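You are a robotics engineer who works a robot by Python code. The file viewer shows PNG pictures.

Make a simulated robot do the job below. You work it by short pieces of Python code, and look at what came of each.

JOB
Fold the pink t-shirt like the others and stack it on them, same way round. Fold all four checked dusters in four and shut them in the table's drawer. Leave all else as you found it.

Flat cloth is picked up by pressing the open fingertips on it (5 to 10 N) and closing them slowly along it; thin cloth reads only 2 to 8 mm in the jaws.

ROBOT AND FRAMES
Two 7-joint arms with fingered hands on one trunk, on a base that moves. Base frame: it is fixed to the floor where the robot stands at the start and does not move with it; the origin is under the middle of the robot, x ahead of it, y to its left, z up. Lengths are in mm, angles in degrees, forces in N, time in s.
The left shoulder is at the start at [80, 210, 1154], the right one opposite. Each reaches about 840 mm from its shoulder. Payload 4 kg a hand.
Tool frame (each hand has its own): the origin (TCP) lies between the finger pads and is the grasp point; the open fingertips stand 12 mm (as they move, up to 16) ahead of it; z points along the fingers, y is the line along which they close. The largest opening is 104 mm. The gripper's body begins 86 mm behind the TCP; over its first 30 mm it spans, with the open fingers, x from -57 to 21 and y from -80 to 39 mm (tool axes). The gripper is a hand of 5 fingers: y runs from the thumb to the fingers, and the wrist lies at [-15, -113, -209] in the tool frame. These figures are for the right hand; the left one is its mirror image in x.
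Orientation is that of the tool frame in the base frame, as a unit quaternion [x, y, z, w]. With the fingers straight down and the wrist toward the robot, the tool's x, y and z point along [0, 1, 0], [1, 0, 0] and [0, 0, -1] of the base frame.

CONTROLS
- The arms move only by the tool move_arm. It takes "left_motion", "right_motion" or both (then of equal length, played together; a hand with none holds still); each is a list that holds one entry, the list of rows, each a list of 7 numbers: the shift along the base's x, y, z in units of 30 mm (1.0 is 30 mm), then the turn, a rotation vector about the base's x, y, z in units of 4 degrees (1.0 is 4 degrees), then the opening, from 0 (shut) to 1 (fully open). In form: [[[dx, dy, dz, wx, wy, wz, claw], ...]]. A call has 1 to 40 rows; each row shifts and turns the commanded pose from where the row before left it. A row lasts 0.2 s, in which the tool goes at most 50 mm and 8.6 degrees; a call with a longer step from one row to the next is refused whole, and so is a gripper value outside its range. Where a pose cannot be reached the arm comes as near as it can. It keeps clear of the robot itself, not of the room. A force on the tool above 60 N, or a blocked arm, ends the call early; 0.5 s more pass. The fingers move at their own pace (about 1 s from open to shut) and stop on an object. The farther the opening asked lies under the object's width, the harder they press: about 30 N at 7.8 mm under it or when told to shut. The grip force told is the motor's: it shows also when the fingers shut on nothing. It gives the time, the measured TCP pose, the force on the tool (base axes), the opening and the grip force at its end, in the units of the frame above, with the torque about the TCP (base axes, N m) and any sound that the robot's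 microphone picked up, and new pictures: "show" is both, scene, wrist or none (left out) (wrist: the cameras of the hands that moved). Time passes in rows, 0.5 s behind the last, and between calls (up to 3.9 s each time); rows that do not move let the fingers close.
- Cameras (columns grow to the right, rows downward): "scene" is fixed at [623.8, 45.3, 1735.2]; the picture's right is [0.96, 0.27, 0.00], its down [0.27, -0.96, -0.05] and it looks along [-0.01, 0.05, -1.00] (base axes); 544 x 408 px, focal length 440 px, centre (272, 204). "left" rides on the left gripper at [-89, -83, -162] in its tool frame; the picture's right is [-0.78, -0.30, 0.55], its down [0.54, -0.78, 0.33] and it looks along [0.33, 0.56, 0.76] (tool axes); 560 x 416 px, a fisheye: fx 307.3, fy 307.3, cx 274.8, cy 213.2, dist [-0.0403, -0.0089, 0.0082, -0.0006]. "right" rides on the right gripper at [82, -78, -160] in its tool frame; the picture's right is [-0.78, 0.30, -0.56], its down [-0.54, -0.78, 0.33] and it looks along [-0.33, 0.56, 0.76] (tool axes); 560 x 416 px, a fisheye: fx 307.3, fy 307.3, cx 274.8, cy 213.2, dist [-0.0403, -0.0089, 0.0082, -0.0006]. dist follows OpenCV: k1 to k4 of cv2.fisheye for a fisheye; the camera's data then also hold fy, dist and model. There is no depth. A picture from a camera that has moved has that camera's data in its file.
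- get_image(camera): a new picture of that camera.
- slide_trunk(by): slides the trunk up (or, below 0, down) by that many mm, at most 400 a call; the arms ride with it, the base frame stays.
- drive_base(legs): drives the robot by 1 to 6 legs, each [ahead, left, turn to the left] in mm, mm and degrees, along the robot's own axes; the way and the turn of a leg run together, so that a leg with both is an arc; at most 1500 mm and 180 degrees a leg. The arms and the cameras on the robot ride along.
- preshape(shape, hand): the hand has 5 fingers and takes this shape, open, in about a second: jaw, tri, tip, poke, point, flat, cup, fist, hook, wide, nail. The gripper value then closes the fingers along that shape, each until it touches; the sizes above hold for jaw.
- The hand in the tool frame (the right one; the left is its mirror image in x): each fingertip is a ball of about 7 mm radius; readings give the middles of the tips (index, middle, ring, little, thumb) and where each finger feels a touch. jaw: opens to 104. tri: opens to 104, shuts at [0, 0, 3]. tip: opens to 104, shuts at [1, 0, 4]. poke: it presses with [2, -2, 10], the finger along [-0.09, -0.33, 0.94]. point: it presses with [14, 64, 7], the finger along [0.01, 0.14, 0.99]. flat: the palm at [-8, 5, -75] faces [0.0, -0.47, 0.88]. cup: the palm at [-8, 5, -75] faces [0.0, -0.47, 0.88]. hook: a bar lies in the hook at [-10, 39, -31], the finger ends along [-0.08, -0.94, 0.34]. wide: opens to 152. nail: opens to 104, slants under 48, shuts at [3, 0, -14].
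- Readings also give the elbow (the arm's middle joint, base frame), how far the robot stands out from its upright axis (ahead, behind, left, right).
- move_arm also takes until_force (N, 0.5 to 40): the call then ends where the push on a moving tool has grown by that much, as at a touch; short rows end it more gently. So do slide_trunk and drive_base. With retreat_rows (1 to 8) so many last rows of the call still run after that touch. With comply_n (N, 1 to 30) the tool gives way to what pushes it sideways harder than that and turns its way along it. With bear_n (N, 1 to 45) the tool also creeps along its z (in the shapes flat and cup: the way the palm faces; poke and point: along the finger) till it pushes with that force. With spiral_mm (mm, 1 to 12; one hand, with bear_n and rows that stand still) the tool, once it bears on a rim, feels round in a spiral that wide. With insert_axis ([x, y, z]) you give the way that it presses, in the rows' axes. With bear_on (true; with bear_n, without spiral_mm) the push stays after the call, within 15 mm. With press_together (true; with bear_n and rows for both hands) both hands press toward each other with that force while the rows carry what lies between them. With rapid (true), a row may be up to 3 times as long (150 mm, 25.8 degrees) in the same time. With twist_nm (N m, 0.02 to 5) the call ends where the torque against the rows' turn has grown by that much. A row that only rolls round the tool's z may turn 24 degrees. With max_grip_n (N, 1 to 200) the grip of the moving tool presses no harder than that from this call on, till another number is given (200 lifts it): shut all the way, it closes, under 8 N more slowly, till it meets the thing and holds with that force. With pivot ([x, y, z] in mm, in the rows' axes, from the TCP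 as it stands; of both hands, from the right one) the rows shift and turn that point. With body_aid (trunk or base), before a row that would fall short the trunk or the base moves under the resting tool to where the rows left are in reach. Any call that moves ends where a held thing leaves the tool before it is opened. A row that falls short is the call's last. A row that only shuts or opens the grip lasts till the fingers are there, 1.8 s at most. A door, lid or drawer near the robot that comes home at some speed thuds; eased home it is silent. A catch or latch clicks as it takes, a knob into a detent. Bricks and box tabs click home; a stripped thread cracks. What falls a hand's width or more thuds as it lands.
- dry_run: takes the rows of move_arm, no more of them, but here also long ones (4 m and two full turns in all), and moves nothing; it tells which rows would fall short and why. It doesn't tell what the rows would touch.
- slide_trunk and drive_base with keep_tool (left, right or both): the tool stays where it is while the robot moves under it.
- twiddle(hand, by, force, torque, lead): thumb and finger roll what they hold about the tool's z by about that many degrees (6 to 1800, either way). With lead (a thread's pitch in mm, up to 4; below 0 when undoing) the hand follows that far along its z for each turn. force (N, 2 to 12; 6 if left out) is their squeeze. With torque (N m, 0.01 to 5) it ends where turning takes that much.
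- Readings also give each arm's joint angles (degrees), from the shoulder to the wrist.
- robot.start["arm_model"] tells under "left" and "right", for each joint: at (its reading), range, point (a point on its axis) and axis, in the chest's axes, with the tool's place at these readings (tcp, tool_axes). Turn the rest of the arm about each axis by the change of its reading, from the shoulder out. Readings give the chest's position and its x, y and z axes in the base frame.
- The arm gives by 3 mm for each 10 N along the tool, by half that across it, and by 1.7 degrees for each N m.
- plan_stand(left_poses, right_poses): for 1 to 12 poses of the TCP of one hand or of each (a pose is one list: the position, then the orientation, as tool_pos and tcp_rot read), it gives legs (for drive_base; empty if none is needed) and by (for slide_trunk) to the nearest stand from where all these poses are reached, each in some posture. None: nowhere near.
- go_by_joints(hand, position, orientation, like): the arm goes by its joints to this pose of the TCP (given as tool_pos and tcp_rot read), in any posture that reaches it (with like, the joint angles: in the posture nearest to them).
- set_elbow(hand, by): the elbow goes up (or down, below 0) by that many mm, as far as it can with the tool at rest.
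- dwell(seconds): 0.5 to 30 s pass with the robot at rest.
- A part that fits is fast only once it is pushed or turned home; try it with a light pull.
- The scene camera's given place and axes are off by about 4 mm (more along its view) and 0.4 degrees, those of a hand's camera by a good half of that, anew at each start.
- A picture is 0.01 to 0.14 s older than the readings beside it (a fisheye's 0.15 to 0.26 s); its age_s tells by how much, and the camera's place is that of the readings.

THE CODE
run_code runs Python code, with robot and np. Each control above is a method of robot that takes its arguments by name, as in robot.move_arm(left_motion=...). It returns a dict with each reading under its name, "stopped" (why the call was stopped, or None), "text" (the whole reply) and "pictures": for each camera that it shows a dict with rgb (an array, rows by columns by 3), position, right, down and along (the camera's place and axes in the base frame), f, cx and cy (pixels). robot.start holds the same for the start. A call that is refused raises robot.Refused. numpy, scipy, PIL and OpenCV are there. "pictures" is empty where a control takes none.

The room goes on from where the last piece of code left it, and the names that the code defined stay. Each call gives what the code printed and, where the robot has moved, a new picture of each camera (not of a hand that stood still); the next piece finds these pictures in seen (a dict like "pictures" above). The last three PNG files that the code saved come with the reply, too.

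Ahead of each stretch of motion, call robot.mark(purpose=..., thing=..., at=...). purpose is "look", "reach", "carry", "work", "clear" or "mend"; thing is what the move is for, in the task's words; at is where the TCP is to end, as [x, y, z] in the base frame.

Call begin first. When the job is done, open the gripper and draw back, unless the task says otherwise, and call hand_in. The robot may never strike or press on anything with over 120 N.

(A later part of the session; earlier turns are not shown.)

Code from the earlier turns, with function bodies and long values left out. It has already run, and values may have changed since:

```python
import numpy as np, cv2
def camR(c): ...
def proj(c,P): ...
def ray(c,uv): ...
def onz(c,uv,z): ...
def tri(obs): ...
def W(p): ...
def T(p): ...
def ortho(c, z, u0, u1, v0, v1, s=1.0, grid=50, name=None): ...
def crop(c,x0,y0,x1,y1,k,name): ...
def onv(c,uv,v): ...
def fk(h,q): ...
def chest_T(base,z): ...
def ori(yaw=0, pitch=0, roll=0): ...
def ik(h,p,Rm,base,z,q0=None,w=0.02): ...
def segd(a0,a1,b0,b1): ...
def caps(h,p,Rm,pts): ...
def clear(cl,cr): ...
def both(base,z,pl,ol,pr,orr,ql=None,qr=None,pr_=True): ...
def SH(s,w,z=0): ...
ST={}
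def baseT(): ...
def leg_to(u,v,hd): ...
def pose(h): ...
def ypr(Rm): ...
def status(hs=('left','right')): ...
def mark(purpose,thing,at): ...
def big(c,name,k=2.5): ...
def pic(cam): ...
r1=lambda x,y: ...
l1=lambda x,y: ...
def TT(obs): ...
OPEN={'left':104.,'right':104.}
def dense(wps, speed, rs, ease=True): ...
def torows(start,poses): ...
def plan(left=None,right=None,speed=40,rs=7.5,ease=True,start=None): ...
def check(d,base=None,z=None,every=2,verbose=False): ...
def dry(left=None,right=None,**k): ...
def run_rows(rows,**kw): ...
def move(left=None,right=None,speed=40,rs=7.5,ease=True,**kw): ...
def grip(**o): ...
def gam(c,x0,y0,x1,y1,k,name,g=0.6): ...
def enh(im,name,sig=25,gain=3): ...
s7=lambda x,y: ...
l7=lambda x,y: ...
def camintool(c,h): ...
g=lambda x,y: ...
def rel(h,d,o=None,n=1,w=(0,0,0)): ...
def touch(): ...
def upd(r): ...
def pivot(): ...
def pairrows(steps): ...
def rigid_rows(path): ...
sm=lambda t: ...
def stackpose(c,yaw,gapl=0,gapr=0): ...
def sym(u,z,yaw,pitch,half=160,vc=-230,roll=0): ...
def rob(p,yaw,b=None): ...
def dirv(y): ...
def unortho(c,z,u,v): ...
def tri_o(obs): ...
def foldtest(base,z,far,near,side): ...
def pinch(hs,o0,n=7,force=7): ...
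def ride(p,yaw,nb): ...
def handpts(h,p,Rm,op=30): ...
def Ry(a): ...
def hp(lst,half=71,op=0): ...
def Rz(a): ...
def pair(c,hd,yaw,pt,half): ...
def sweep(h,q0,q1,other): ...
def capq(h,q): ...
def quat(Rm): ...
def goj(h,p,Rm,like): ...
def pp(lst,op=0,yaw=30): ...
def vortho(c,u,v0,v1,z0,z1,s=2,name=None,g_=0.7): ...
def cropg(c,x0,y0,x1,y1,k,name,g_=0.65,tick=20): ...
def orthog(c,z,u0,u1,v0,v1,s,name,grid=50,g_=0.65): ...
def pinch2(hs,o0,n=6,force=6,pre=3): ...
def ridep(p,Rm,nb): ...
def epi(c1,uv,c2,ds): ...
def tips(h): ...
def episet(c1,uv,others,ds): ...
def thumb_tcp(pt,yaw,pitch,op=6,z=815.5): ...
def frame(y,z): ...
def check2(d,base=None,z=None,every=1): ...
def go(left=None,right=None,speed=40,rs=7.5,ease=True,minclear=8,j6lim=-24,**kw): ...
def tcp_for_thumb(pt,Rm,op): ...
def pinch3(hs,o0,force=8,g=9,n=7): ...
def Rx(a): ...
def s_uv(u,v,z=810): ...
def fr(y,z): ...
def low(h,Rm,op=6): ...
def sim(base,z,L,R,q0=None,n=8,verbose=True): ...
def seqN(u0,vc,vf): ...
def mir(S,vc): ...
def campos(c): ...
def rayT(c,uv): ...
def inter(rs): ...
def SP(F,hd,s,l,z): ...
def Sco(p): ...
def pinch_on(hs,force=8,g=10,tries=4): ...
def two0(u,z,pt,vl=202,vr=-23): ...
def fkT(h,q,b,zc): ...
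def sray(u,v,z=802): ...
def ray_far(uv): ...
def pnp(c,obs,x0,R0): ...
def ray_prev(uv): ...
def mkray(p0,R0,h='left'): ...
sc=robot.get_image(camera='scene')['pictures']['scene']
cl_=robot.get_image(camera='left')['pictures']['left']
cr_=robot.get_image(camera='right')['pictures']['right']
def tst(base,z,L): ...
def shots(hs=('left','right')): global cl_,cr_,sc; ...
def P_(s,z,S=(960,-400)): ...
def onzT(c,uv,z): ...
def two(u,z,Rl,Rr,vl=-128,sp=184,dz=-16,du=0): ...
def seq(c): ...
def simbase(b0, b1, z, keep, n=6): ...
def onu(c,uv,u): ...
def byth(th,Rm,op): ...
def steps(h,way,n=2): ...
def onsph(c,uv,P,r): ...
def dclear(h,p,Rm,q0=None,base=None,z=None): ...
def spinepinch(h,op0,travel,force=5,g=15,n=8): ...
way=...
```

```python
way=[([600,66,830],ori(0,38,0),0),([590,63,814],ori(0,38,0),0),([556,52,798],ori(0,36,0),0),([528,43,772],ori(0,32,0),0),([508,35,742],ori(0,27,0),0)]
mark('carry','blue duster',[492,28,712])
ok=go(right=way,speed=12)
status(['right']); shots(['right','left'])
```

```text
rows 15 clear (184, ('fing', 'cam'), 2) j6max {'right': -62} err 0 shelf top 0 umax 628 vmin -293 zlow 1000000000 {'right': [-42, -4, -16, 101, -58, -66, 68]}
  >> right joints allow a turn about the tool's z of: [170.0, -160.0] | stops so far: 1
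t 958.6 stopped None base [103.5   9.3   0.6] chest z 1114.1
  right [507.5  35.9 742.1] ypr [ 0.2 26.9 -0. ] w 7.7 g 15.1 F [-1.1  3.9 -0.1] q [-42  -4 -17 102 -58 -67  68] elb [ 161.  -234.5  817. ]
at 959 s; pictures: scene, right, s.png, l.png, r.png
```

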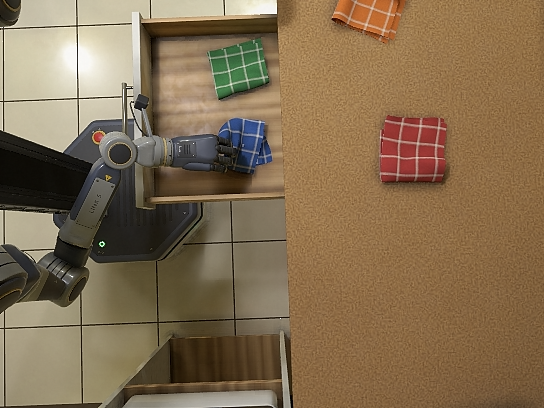

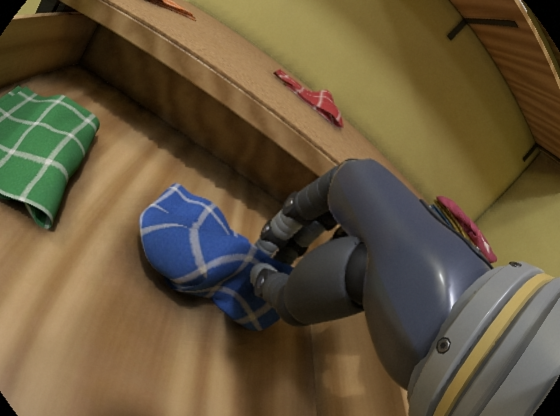

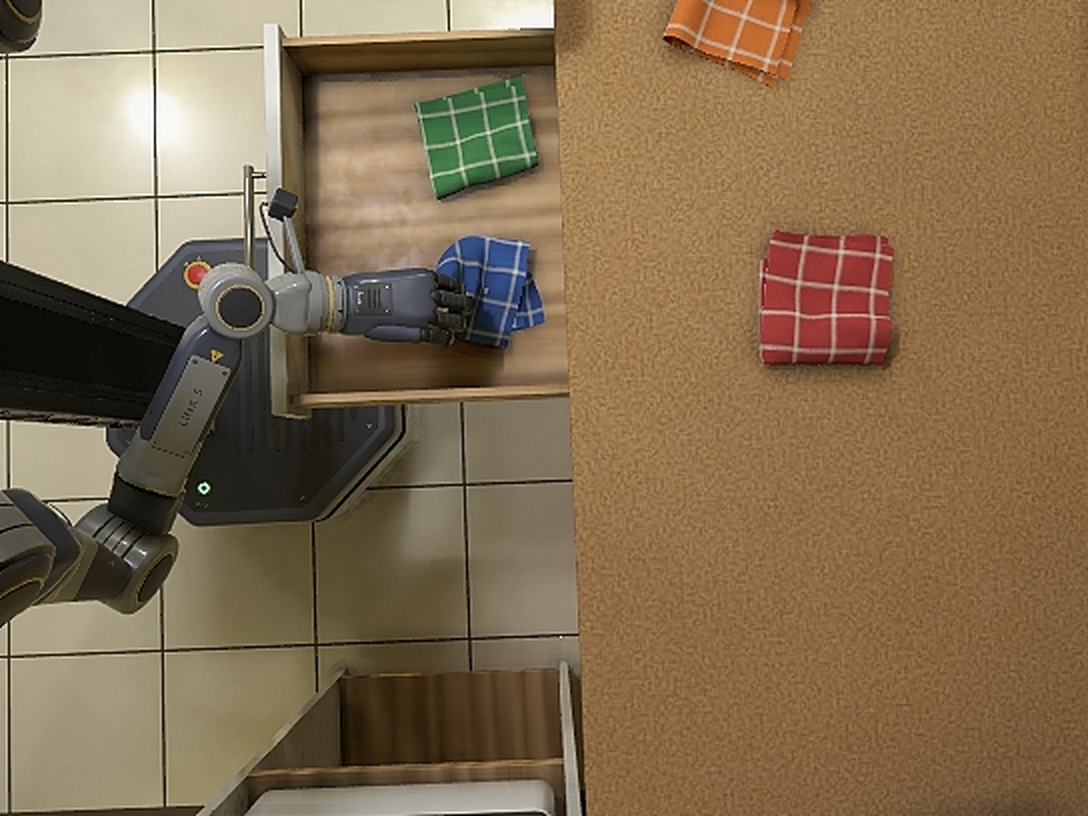

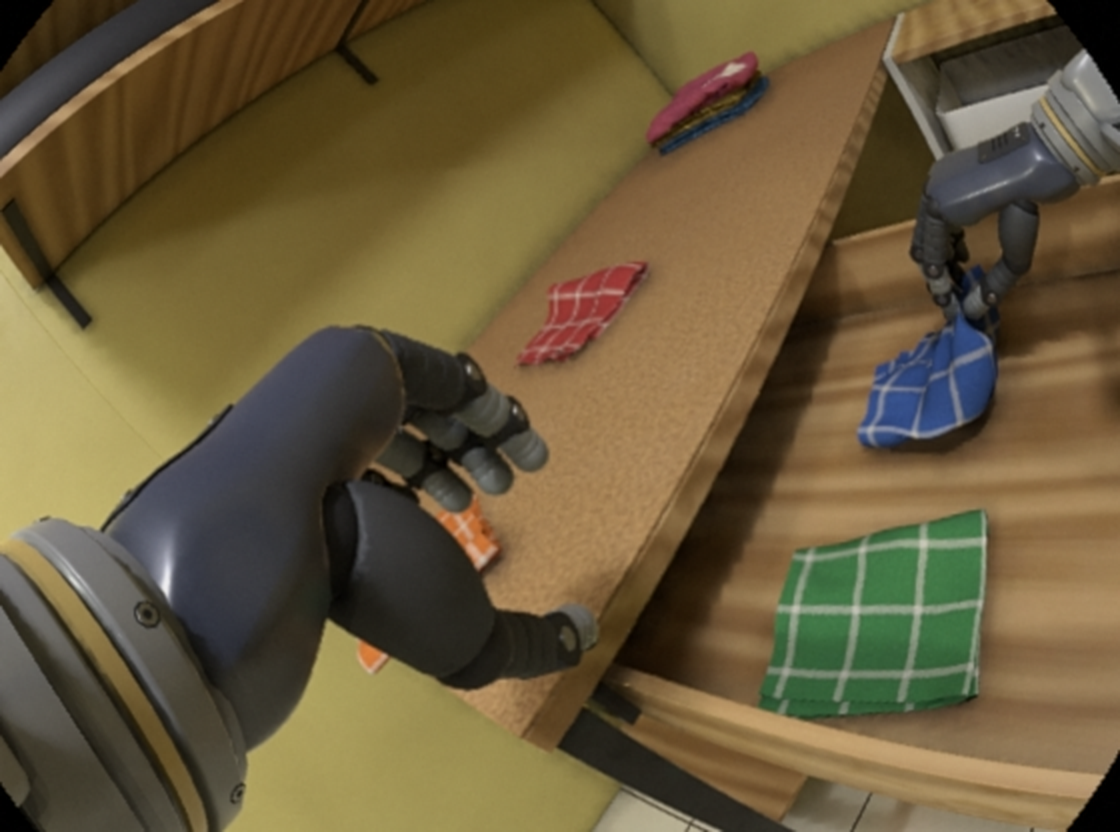

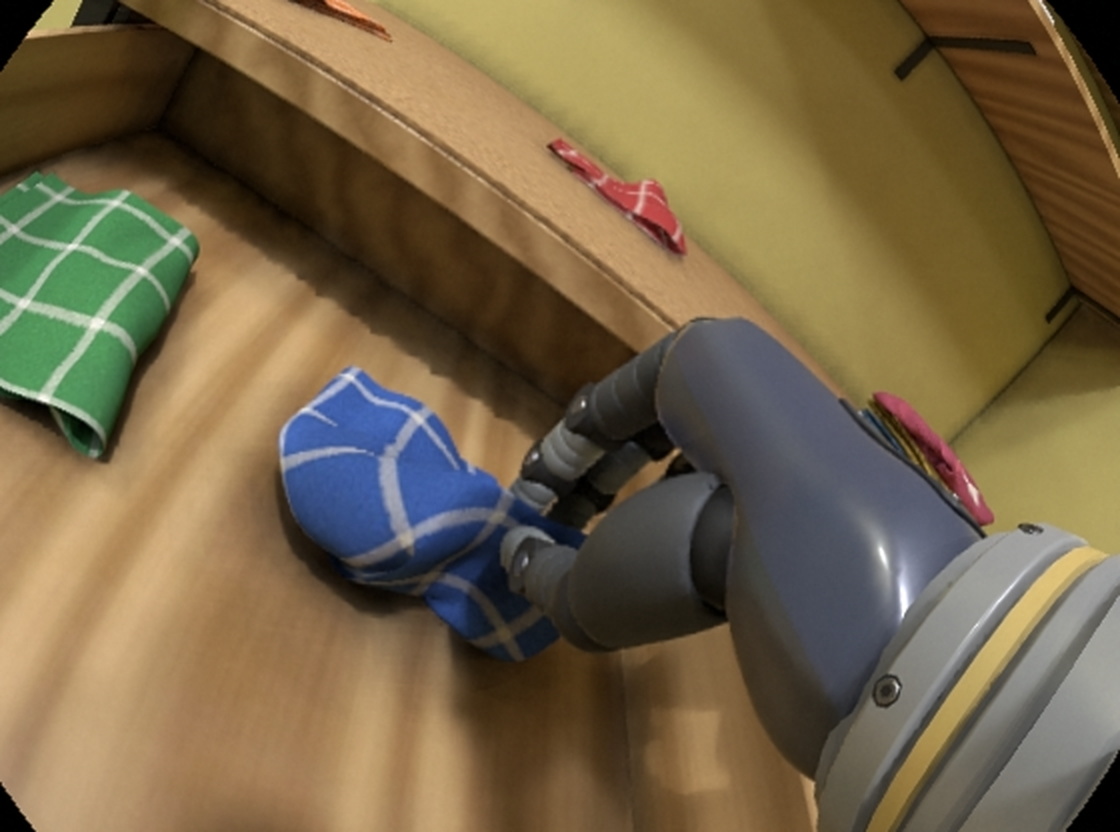

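```python
way=[([499,27,726],ori(0,23,0),0),([488,16,713],ori(0,20,0),0)]
print(dclear('right',*way[-1][:2]))
ok=go(right=way,speed=8,ease=False)
status(['right']); shots([])
cropg(cr_,125,165,325,345,5,'a.png',g_=0.55); cropg(cl_,415,110,535,240,7,'b.png',g_=0.6); cropg(sc,200,105,290,195,9,'c.png',g_=0.6)
```

```text
({'front': (25, 'wrist'), 'Lwall': (225, 'cam'), 'Rwall': (20, 'hand'), 'table': (114, 'hand')}, [-41, -8, -15, 103, -51, -66, 64], 0)
rows 6 clear (226, ('up', 'fore'), 0) j6max {'right': -66} err 0 shelf top 0 umax 533 vmin -305 zlow 1000000000 {'right': [-41, -8, -15, 103, -51, -66, 64]}
  >> right joints allow a turn about the tool's z of: [170.0, -160.0] | stops so far: 1
t 960.1 stopped None base [103.5   9.3   0.6] chest z 1114.1
  right [487.9  15.5 713. ] ypr [-0.1 20.3 -0.1] w 6.7 g 15.2 F [-0.4  2.  -0.3] q [-41  -8 -16 104 -53 -66  66] elb [ 144.4 -247.   820. ]
at 960 s; pictures: scene, right, a.png, b.png, c.png
```

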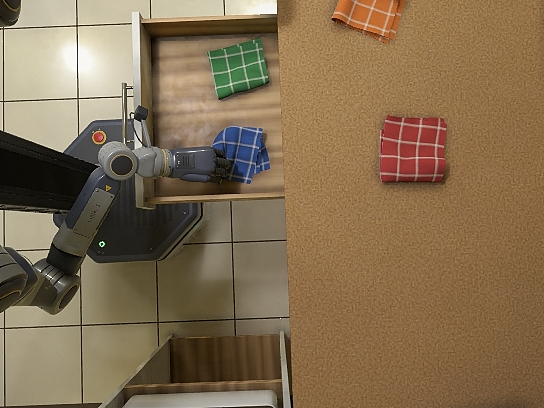

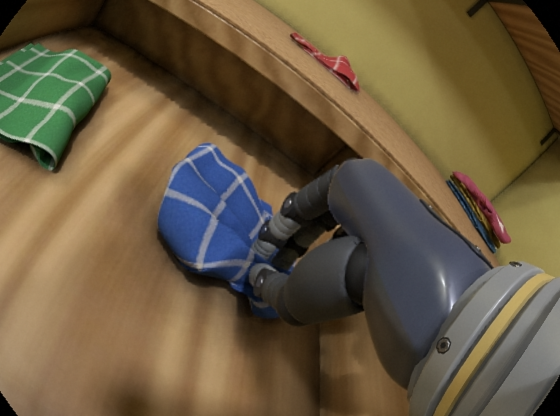

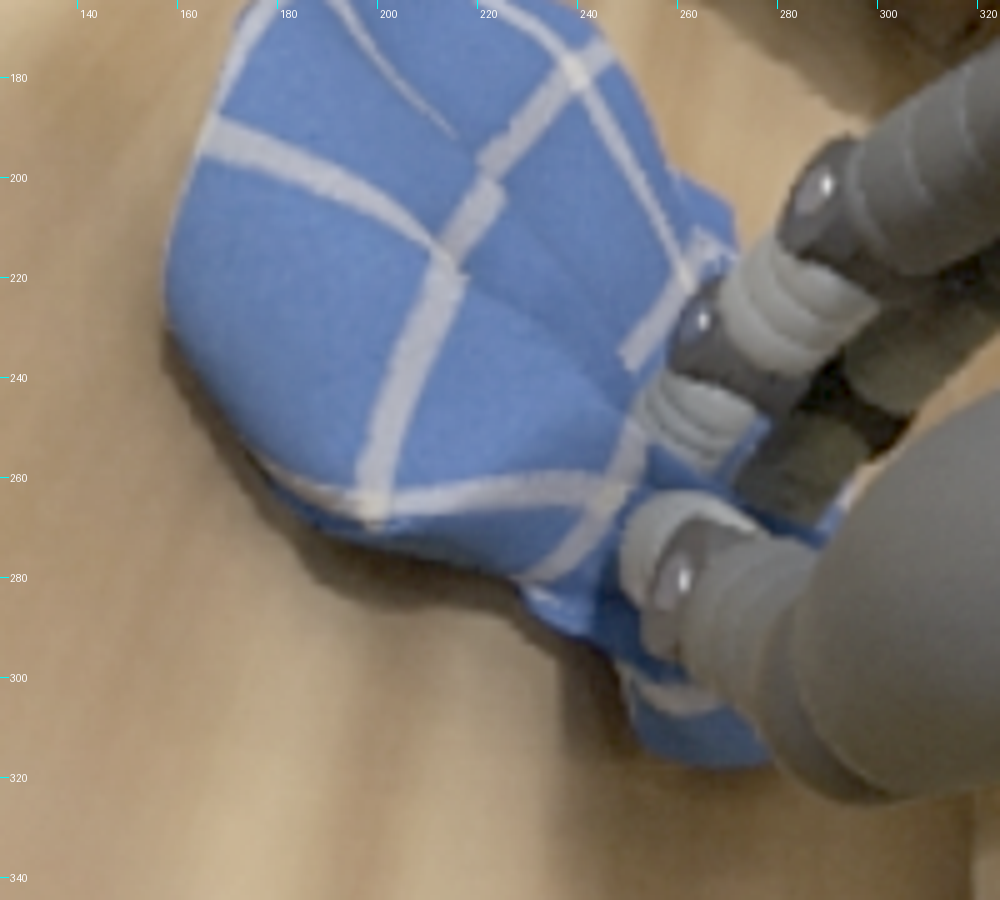

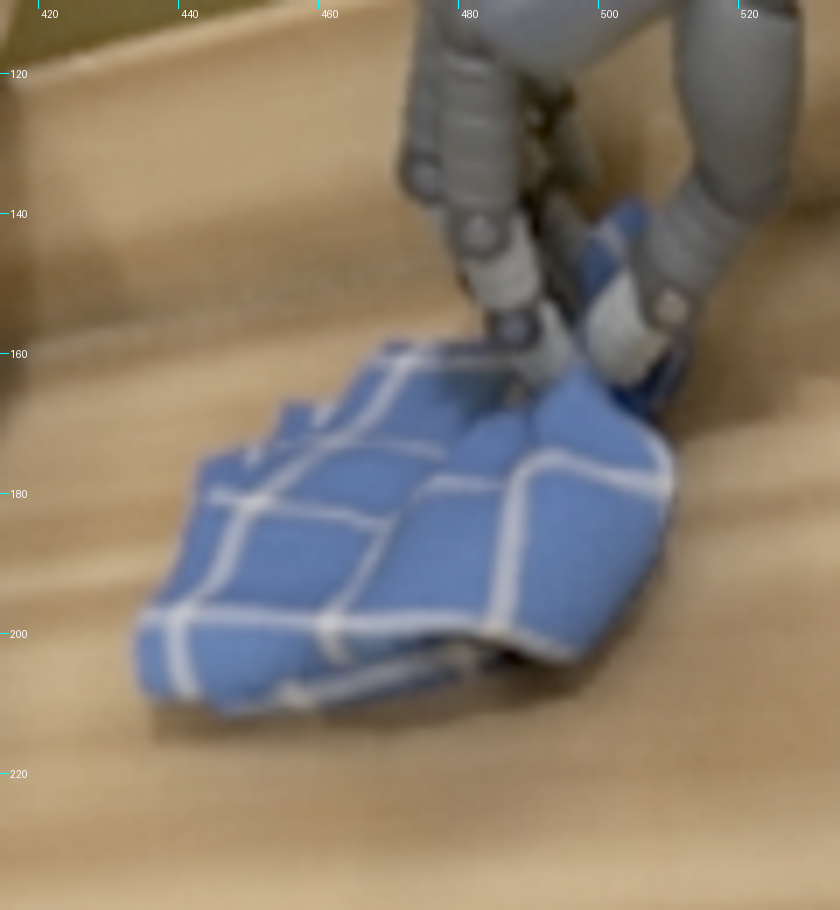

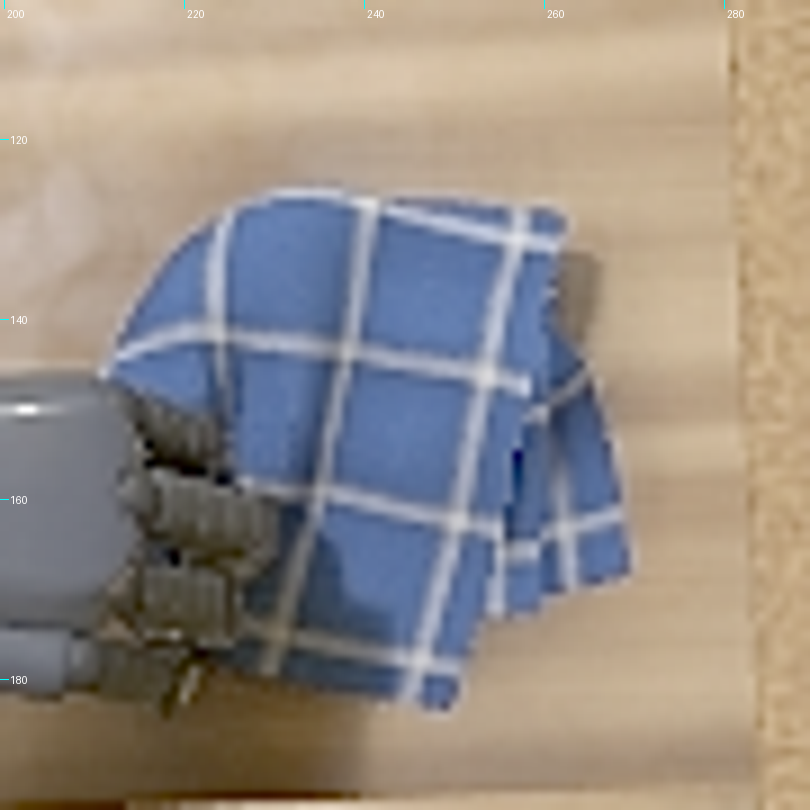

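```python
mark('clear','blue duster',[480,20,790])
p,Rf=pose('right')
rows=steps('right',[(p+[0,0,1],Rf,20),(p+[-3,0,6],Rf,36)],2)+rel('right',[0,0,0],36,1)
upd(robot.move_arm(right_motion=[rows])); OPEN['right']=36
ok=go(right=[([474,17,735],ori(0,18,0),38),([470,20,795],ori(0,16,0),38)],speed=16)
status(['right']); shots([])
cropg(cr_,160,175,360,375,5,'a.png',g_=0.55); cropg(cl_,415,130,535,240,7,'b.png',g_=0.6); cropg(sc,195,105,290,195,9,'c.png',g_=0.6)
```

```text
rows 6 clear (176, ('up', 'fore'), 5) j6max {'right': -69} err 0 shelf top 0 umax 514 vmin -306 zlow 1000000000 {'right': [-42, -1, -17, 117, -44, -84, 51]}
  >> right joints allow a turn about the tool's z of: [40.0, -290.0] | stops so far: 1
t 963.4 stopped None base [103.5   9.3   0.6] chest z 1114.1
  right [469.4  19.8 795. ] ypr [-0.3 15.8  0.3] w 37.1 g 0.0 F [-1.4  3.5  0.4] q [-42  -1 -18 117 -44 -85  52] elb [ 174.2 -222.9  815. ]
at 963 s; pictures: scene, right, a.png, b.png, c.png
```

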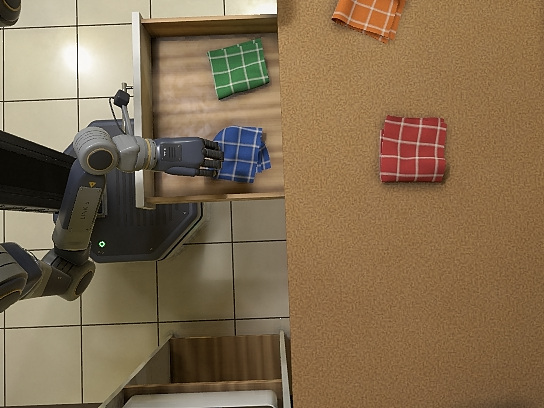

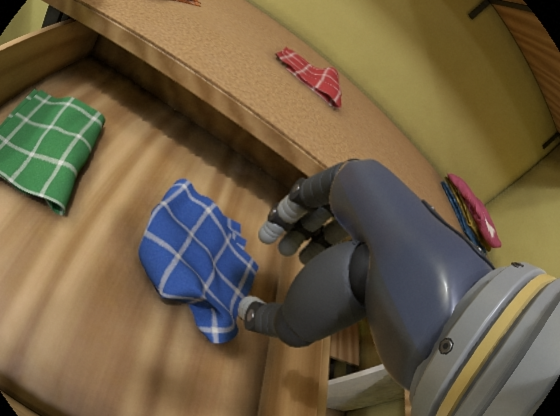

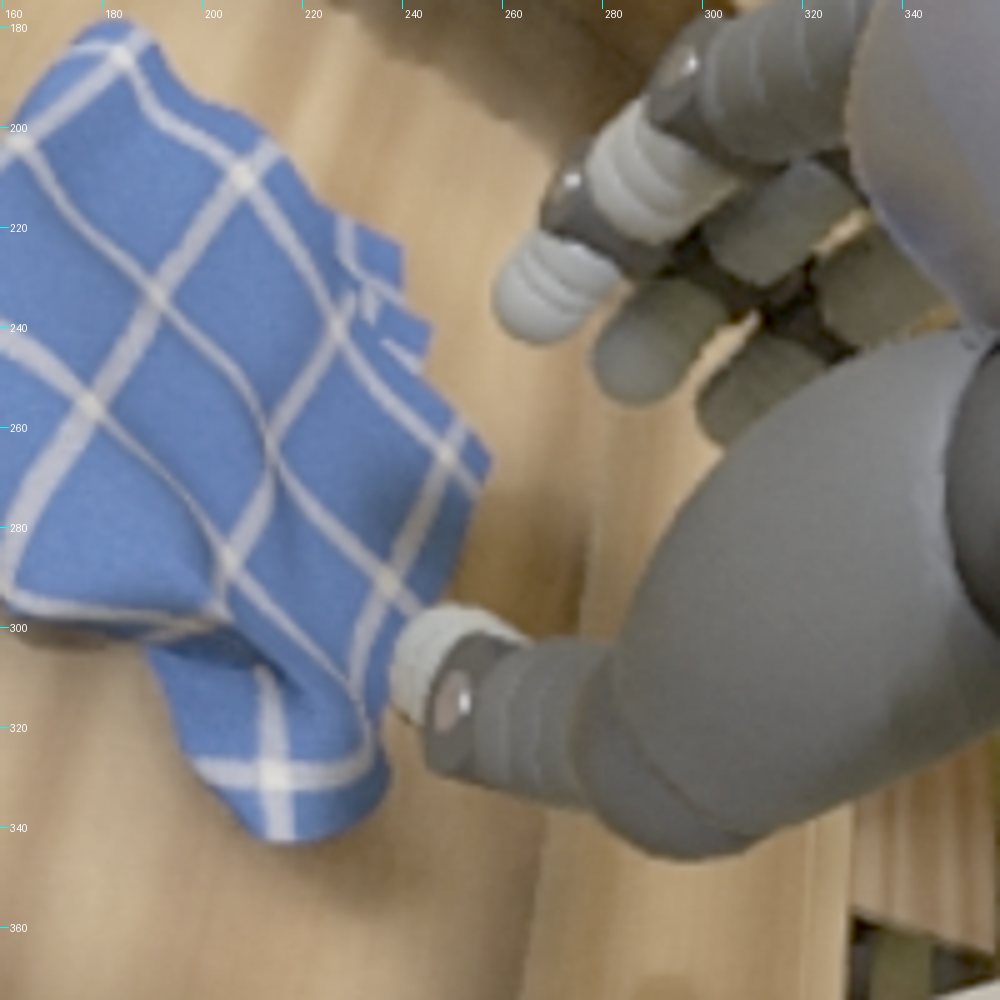

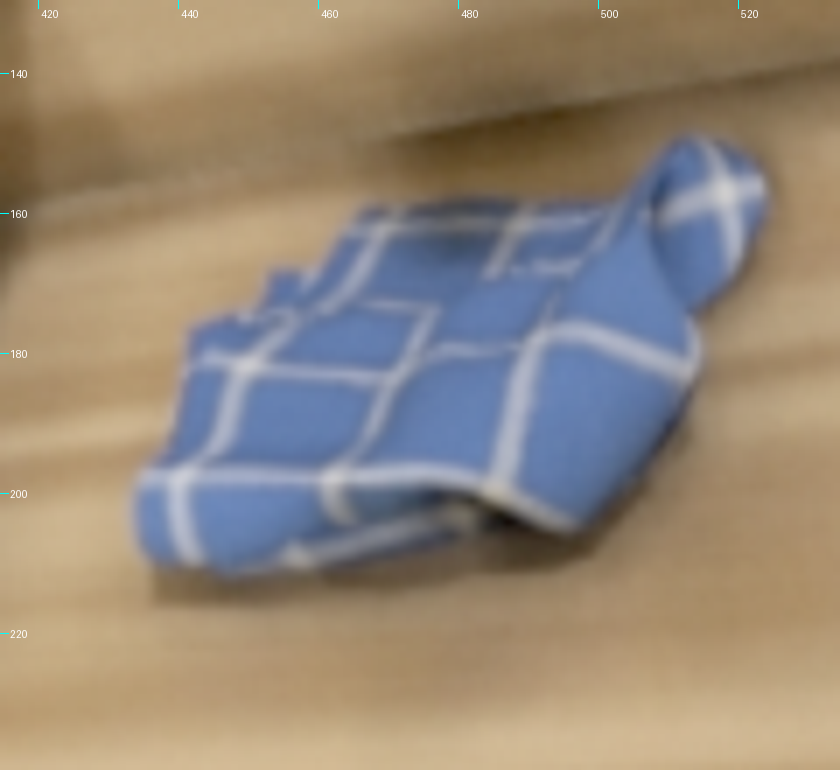

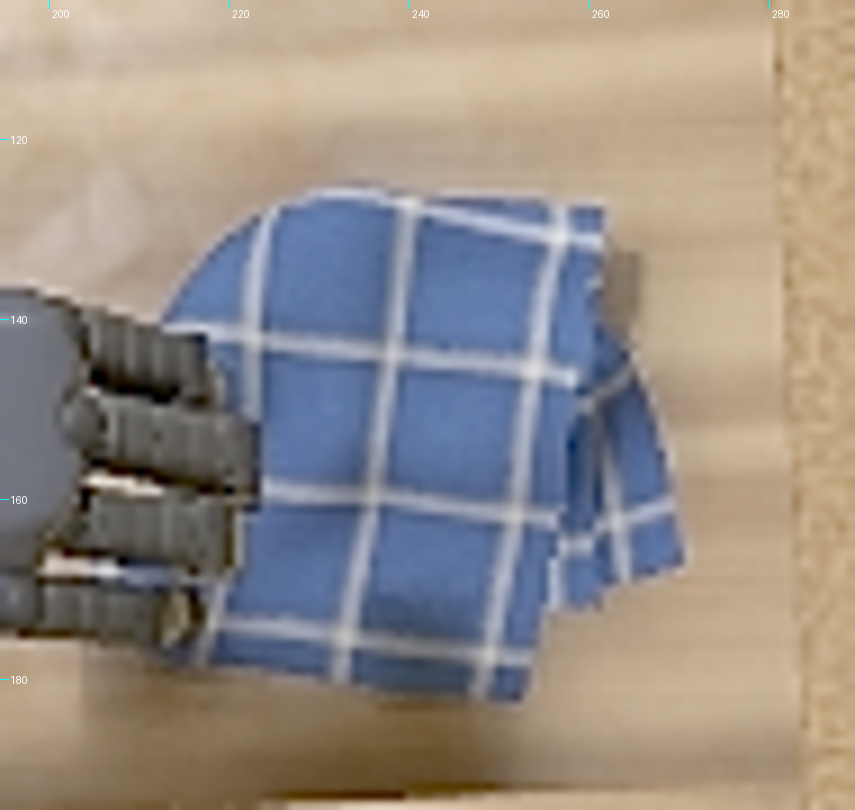

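```python
for nm,uv,z in [('top FR',(252,182),684),('top FL',(261,127),695),('bot1',(269.5,168),684),('bot2',(261,172),682),('press',(238,158),695),('NL',(213,132),700)]:
    print(nm,onzT(sc,uv,z))
PP={'B1':((253.5,145.5),(208,210),(450,182)),'B2':((238,144),(191,233.5),(471,184)),'B3':((222.3,142),(178,255.5),(491,178)),'C1':((251.5,162),(227.5,240),None),'C2':((236,159.7),(213.5,264),None),'D1':((248.5,177),(249,265.5),(469,162)),'D2':((232.5,175.3),(237,291),(489,162))}
for k,(a,b,c) in PP.items(): print(k,inter([rayT(sc,a),rayT(cr_,b)]+([rayT(cl_,c)] if c else [])))
print(dclear('right',[540,35,698],ori(0,3,0)),dclear('right',[560,48,698],ori(11,3,0)))
```

```text
top FR [563.9 -36.7 684. ]
top FL [590.5  93.4 695. ]
bot1 [607.2  -4.5 684. ]
bot2 [586.3 -13.1 682. ]
press [533.   20.8 695. ]
NL [476.   84.5 700. ]
B1 (array([573.2,  50.2, 709. ]), [3.7, 3.4, 1.6])
B2 (array([536.9,  55.8, 705.5]), [3.9, 3.3, 1.4])
B3 (array([500.5,  60. , 715.1]), [3.6, 3.6, 1.2])
C1 (array([566.4,  13.8, 691.3]), [3.6, 3.6])
C2 (array([529.3,  20.3, 690.6]), [3.1, 3.1])
D1 (array([557.7, -21.9, 686.1]), [3.2, 3.4, 2.0])
D2 (array([519.4, -16. , 684.8]), [3.3, 3.7, 1.3])
({'front': (34, 'fore'), 'Lwall': (213, 'cam'), 'Rwall': (37, 'hand'), 'table': (45, 'hand')}, [-33, 10, -11, 93, -26, -74, 46], 0) ({'front': (32, 'fore'), 'Lwall': (218, 'cam'), 'Rwall': (46, 'fore'), 'table': (22, 'hand')}, [-30, 12, -10, 90, -18, -68, 32], 0)
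at 963 s; pictures: none, as the robot has not moved
```

```python
mark('mend','blue duster: square the top half',[555,38,697])
R1=ori(-3,3,0)
ok=go(right=[([515,24,755],ori(-2,7,0),14),([535,25,722],R1,4),([535,25,701],R1,2)],speed=18)
if ok:
    rows=rel('right',[0,0,0],2,4)+rel('right',[21,13,0],2,8,w=(0,0,11))+rel('right',[0,0,0],2,1)
    upd(robot.move_arm(right_motion=[rows],bear_n=4.5,bear_on=True))
status(['right']); shots([])
cropg(cr_,125,125,345,375,4,'a.png',g_=0.55); cropg(cl_,415,110,535,240,7,'b.png',g_=0.6); cropg(sc,195,105,290,195,9,'c.png',g_=0.6)
```

```text
rows 8 clear (181, ('up', 'fore'), 0) j6max {'right': -76} err 0 shelf top 0 umax 586 vmin -276 zlow 1000000000 {'right': [-34, 9, -11, 94, -28, -76, 48]}
  >> right joints allow a turn about the tool's z of: [150.0, -230.0] | stops so far: 1
t 969.0 stopped None base [103.5   9.3   0.6] chest z 1114.2
  right [556.4  36.8 695.3] ypr [8.2 3.  0.1] w 0.0 g 15.4 F [-3.5  4.1  4.3] q [-30  10 -10  92 -20 -68  35] elb [ 217.8 -188.6  815. ]
at 969 s; pictures: scene, right, a.png, b.png, c.png
```

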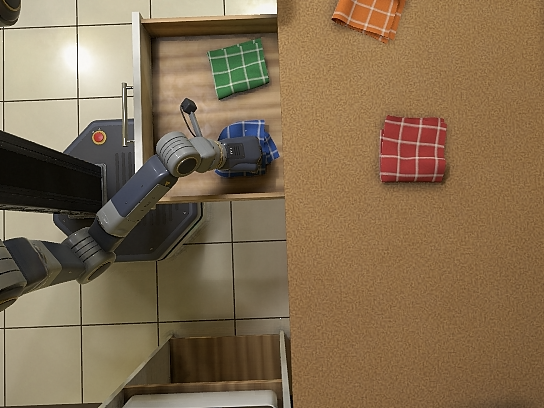

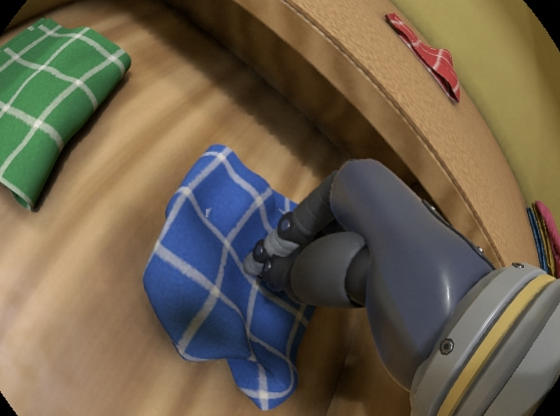

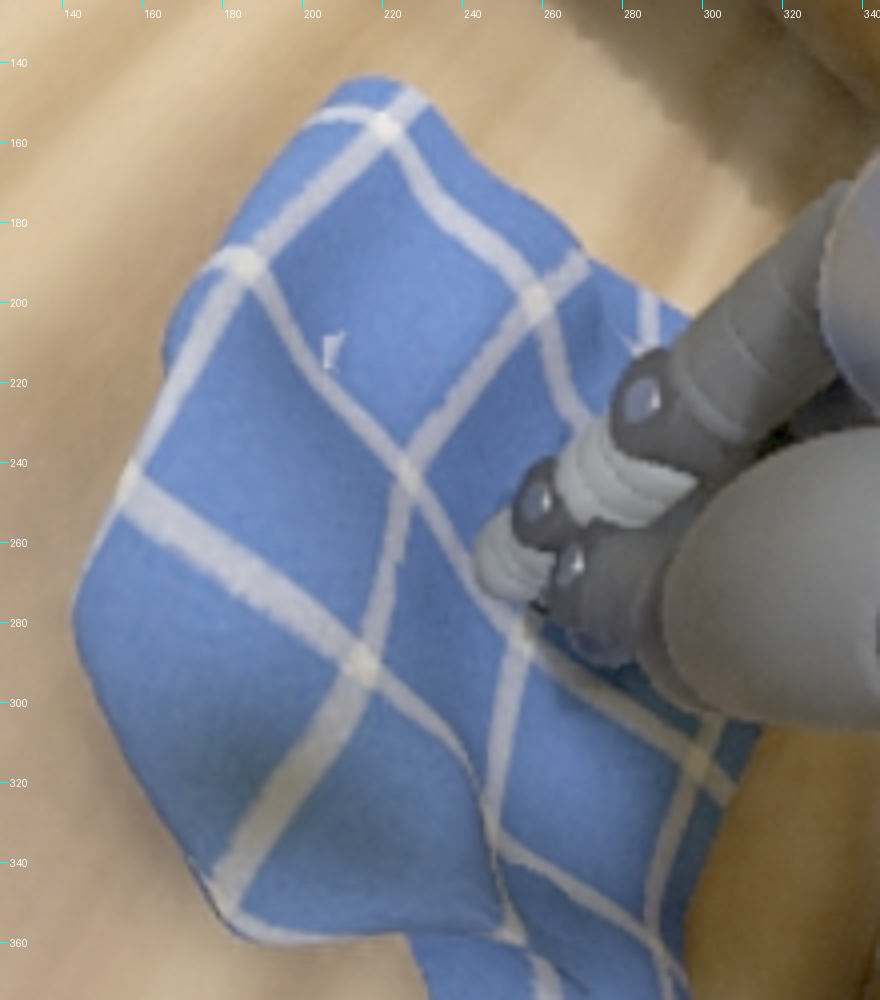

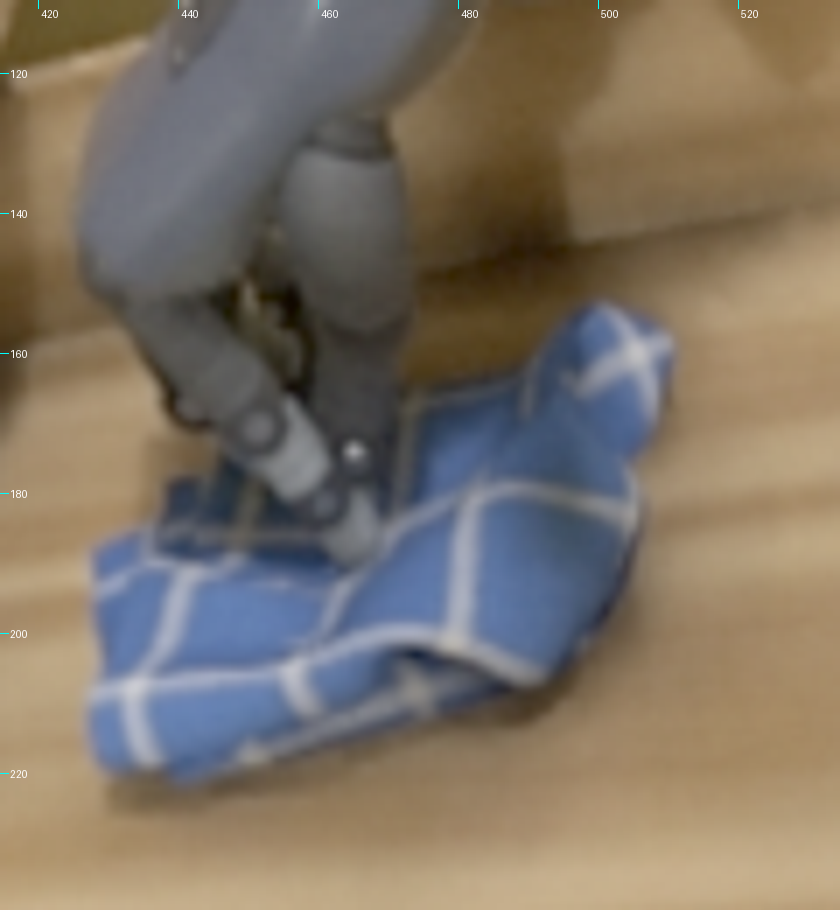

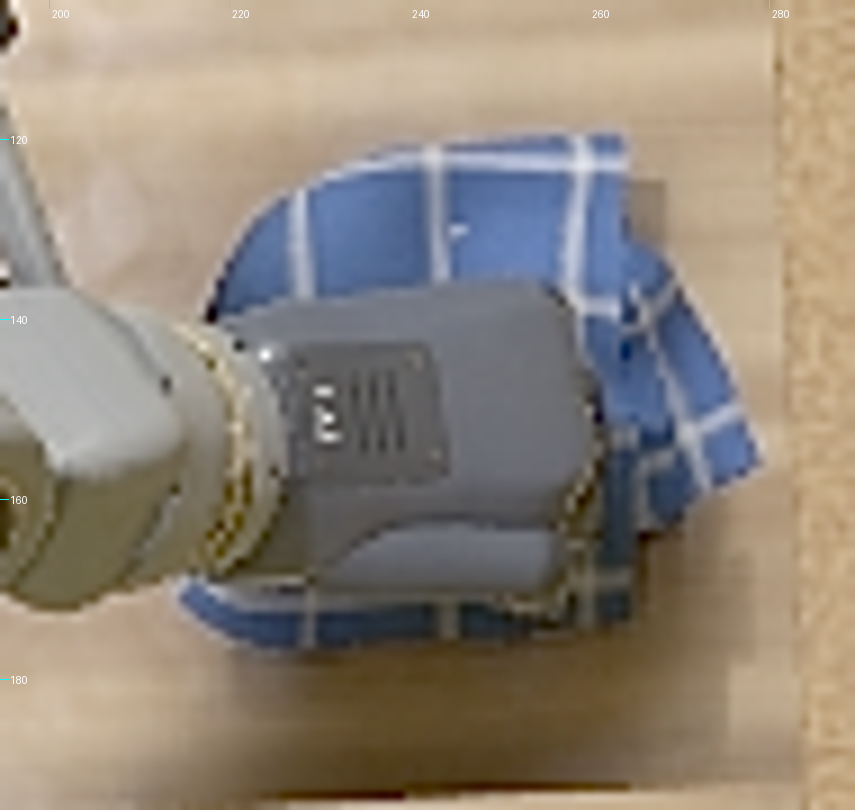

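```python
mark('mend','blue duster: square the top half',[505,62,697])
rows=rel('right',[-52,26,0],2,9,w=(0,0,-6))
upd(robot.move_arm(right_motion=[rows],bear_n=4.0)); status(['right'])
Rt=ori(12,24,0)
tt=byth([528,10,735],Rt,36); print(tt[0],dclear('right',*tt[:2]),dclear('right',*byth([533,12,690],Rt,36)[:2]),dclear('right',*byth([570,28,690],Rt,36)[:2]))
p,Rm=pose('right')
ok=go(right=[(p+[0,0,30],Rm,4),tt],speed=14,rs=5)
status(['right']); shots([])
cropg(cr_,150,150,350,375,4,'a.png',g_=0.55); cropg(cl_,425,130,545,260,7,'b.png',g_=0.6); cropg(sc,180,95,275,185,9,'c.png',g_=0.6)
```

```text
t 971.4 stopped None base [103.5   9.3   0.6] chest z 1114.2
  right [506.1  62.9 695.2] ypr [ 2.4  3.6 -0.3] w 0.0 g 15.2 F [1.4 3.1 5.5] q [-38   8 -15  94 -30 -77  52] elb [ 209.6 -191.2  815. ]
[549.6  14.6 748.1] ({'front': (51, 'fore'), 'Lwall': (264, 'cam'), 'Rwall': (32, 'hand'), 'table': (54, 'hand')}, [-33, -5, -7, 106, -34, -48, 39], 0) ({'front': (20, 'fore'), 'Lwall': (248, 'cam'), 'Rwall': (9, 'wrist'), 'table': (49, 'hand')}, [-33, -6, -6, 97, -39, -41, 46], 0) ({'front': (15, 'fore'), 'Lwall': (233, 'cam'), 'Rwall': (22, 'wrist'), 'table': (12, 'hand')}, [-30, 2, -8, 91, -37, -41, 43], 0)
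rows 9 clear (205, ('fing', 'cam'), 1) j6max {'right': -48} err 0 shelf top 0 umax 583 vmin -289 zlow 1000000000 {'right': [-31, -5, -8, 106, -34, -48, 39]}
  >> right joints allow a turn about the tool's z of: [200.0, -290.0] | stops so far: 1
t 973.9 stopped None base [103.5   9.3   0.6] chest z 1114.1
  right [547.7  14.5 745.1] ypr [11.5 23.4  0.5] w 37.0 g 0.2 F [-1.1  3.1 -0.5] q [-31  -6 -10 106 -35 -49  40] elb [ 146.1 -231.8  818. ]
at 974 s; pictures: scene, right, a.png, b.png, c.png
```

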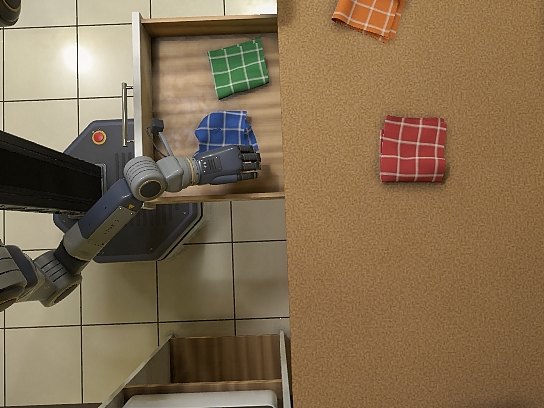

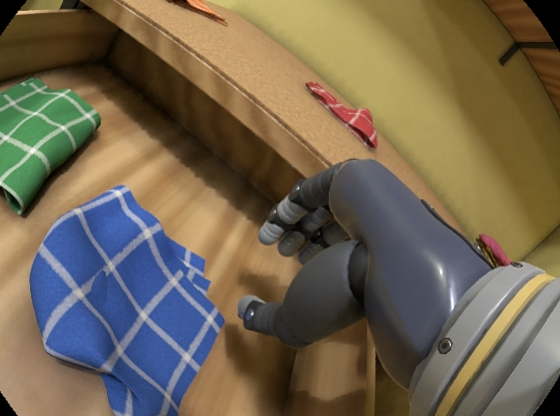

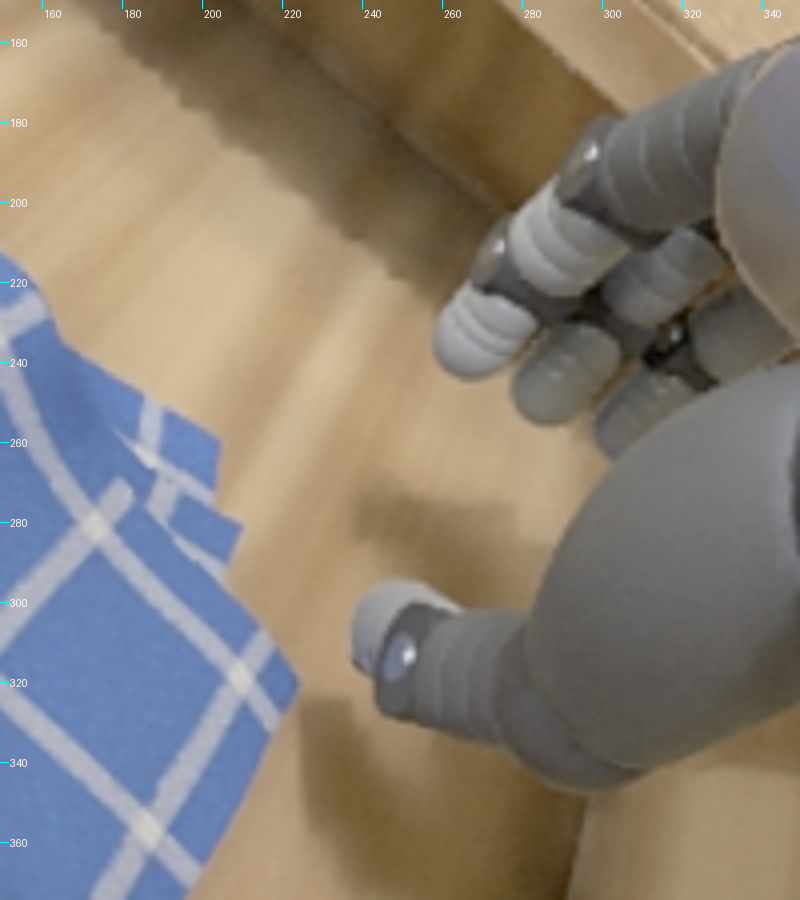

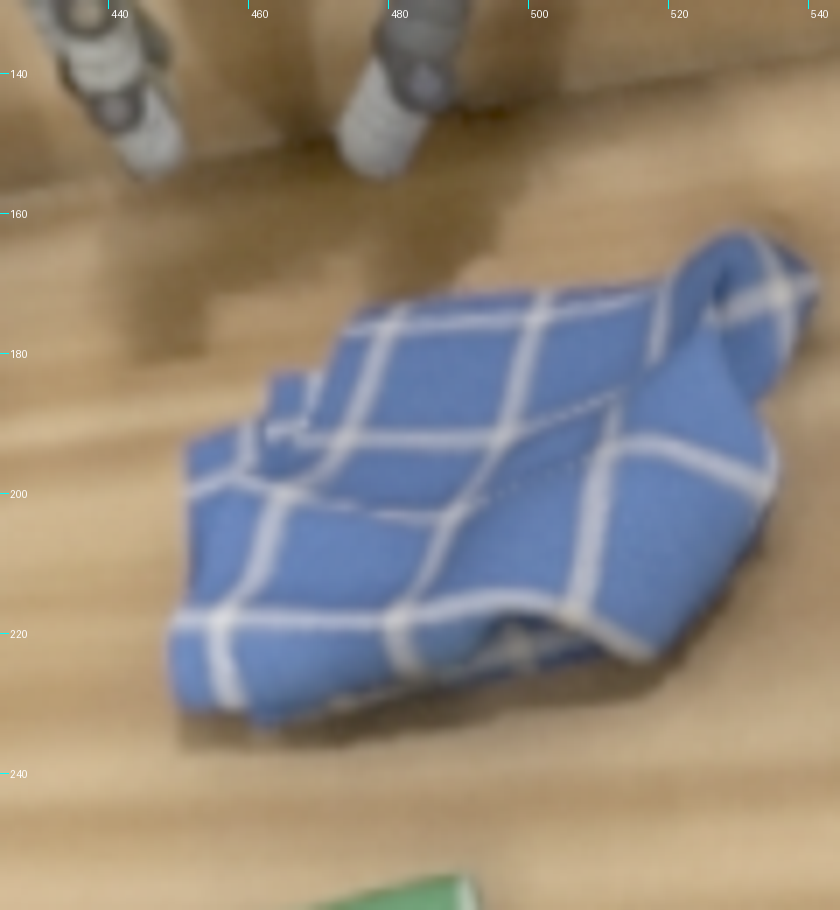

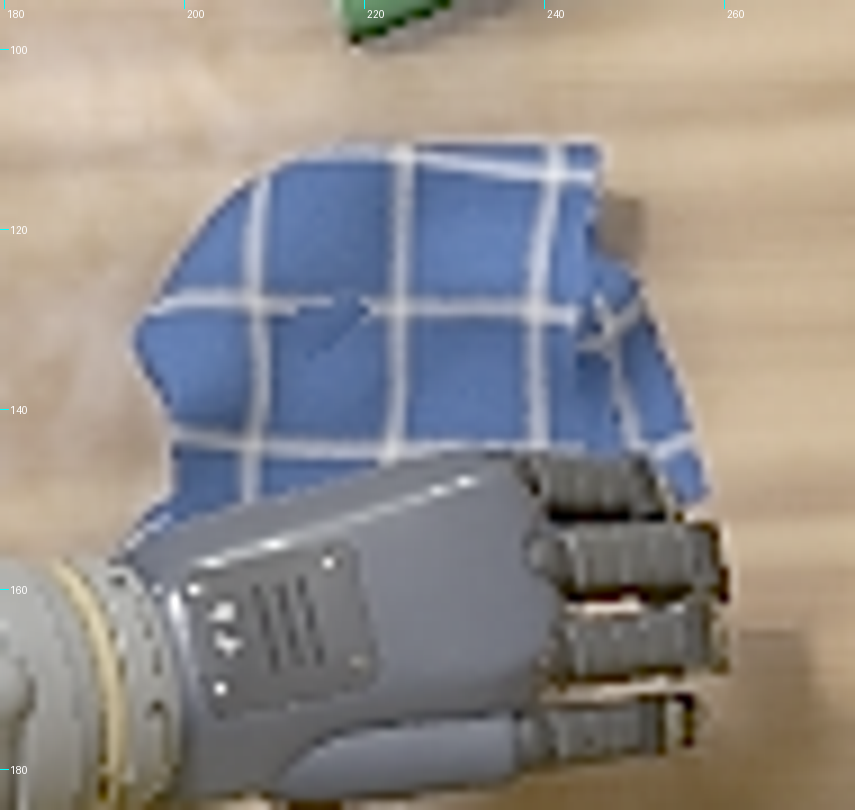

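```python
orthog(cr_,683,420,620,-30,150,5,'a.png',grid=20)
for nm,uv in [('top FR',(224,320)),('second',(210,281)),('lowest',(204.5,260)),('second edge in',(205.5,296))]: print(nm,onzT(cr_,uv,683))
print(inter([rayT(cr_,(224,320)),rayT(cl_,(476,173))]),inter([rayT(cr_,(204.5,260)),rayT(cl_,(451.3,193))]))
for pt in (12,16,20):
    Rt=ori(5,pt,0)
    print(pt,dclear('right',*byth([533,16,690],Rt,36)[:2])[0],dclear('right',*byth([570,32,690],Rt,36)[:2])[0],low('right',Rt,36)[:5])
```

```text
top FR [543.2   8.6 683. ]
second [567.6  32.9 683. ]
lowest [582.9  45.9 683. ]
second edge in [551.8  30.1 683. ]
(array([540.8,   9.6, 687.3]), [0.8, 0.8]) (array([582.6,  45.9, 683.6]), [0.3, 0.3])
12 {'front': (31, 'fore'), 'Lwall': (233, 'cam'), 'Rwall': (20, 'hand'), 'table': (36, 'hand')} {'front': (25, 'fore'), 'Lwall': (218, 'cam'), 'Rwall': (35, 'hand'), 'table': (0, 'hand')} [-6, -6, -2, 13, -15]
16 {'front': (28, 'fore'), 'Lwall': (232, 'cam'), 'Rwall': (19, 'hand'), 'table': (41, 'hand')} {'front': (22, 'fore'), 'Lwall': (217, 'cam'), 'Rwall': (35, 'fore'), 'table': (4, 'hand')} [-4, -4, 0, 14, -17]
20 {'front': (24, 'fore'), 'Lwall': (231, 'cam'), 'Rwall': (19, 'hand'), 'table': (45, 'hand')} {'front': (18, 'fore'), 'Lwall': (215, 'cam'), 'Rwall': (31, 'fore'), 'table': (9, 'hand')} [-2, -2, 2, 16, -18]
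at 974 s; pictures: a.png
```

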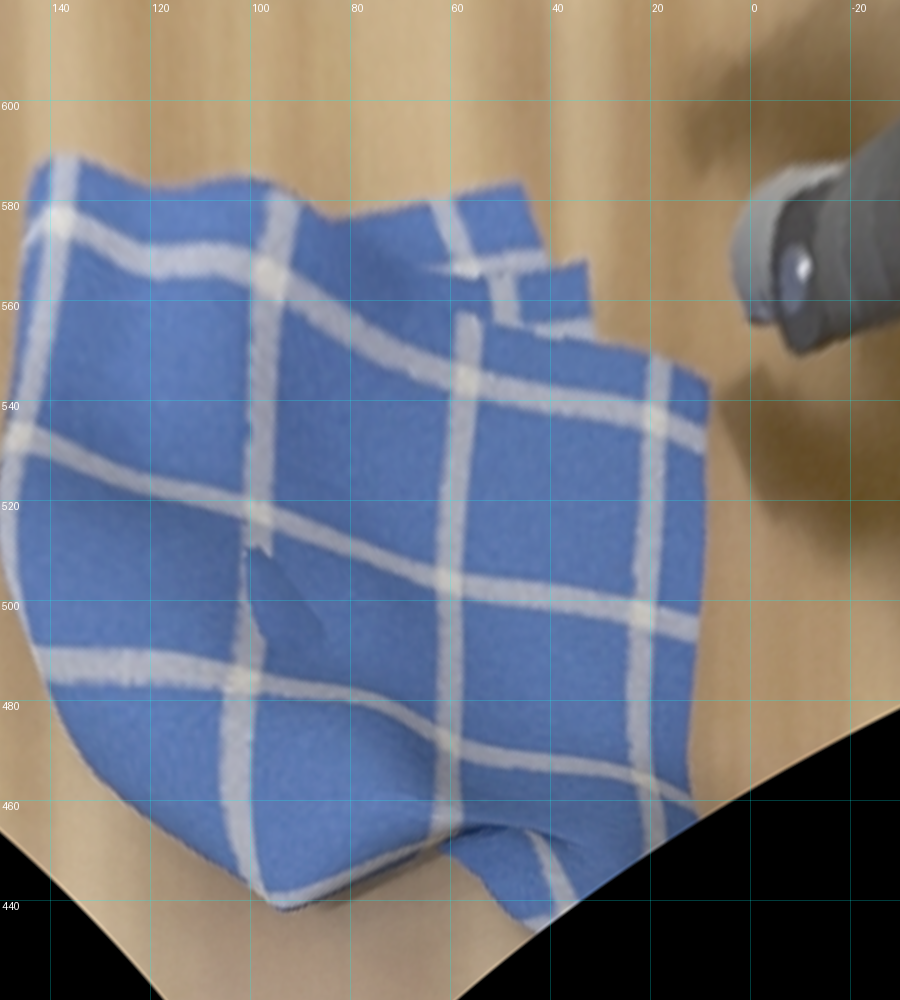

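```python
Rt=ori(5,20,0)
a=byth([528,15.5,712],Rt,26); b=byth([528,15.5,695],Rt,26)
print(dclear('right',*byth([562,22,691],Rt,26)[:2])[0])
ok=go(right=[a,b],speed=10,ease=False)
if ok:
    upd(robot.move_arm(right_motion=[rel('right',[0,0,0],26,5)],bear_n=3.5,bear_on=True))
p,Rm=pose('right'); status(['right']); print([np.round(p+Rm@np.array(t),1) for t in ST['right_fingertips']])
shots([]); orthog(cr_,685,440,620,-30,150,5,'a.png',grid=20)
```

```text
{'front': (20, 'fore'), 'Lwall': (225, 'cam'), 'Rwall': (24, 'hand'), 'table': (21, 'hand')}
rows 5 clear (255, ('fing', 'cam'), 2) j6max {'right': -51} err 0 shelf top 0 umax 581 vmin -287 zlow 1000000000 {'right': [-32, -3, -12, 98, -42, -54, 52]}
  >> right joints allow a turn about the tool's z of: [170.0, -270.0] | stops so far: 1
t 976.8 stopped None base [103.5   9.3   0.6] chest z 1114.2
  right [548.8  17.3 700.1] ypr [ 5.2 20.2 -0. ] w 28.0 g 0.1 F [-2.3  4.   2.9] q [-32  -3 -12  97 -43 -52  53] elb [ 160.  -224.7  816. ]
[array([568.4,  25. , 704.5]), array([569.5,   8.2, 703.2]), array([570.2,  -8. , 706.7]), array([569.7, -23.2, 718.7]), array([530.7,  15.6, 689.6])]
at 977 s; pictures: scene, right, s.png, a.png
```

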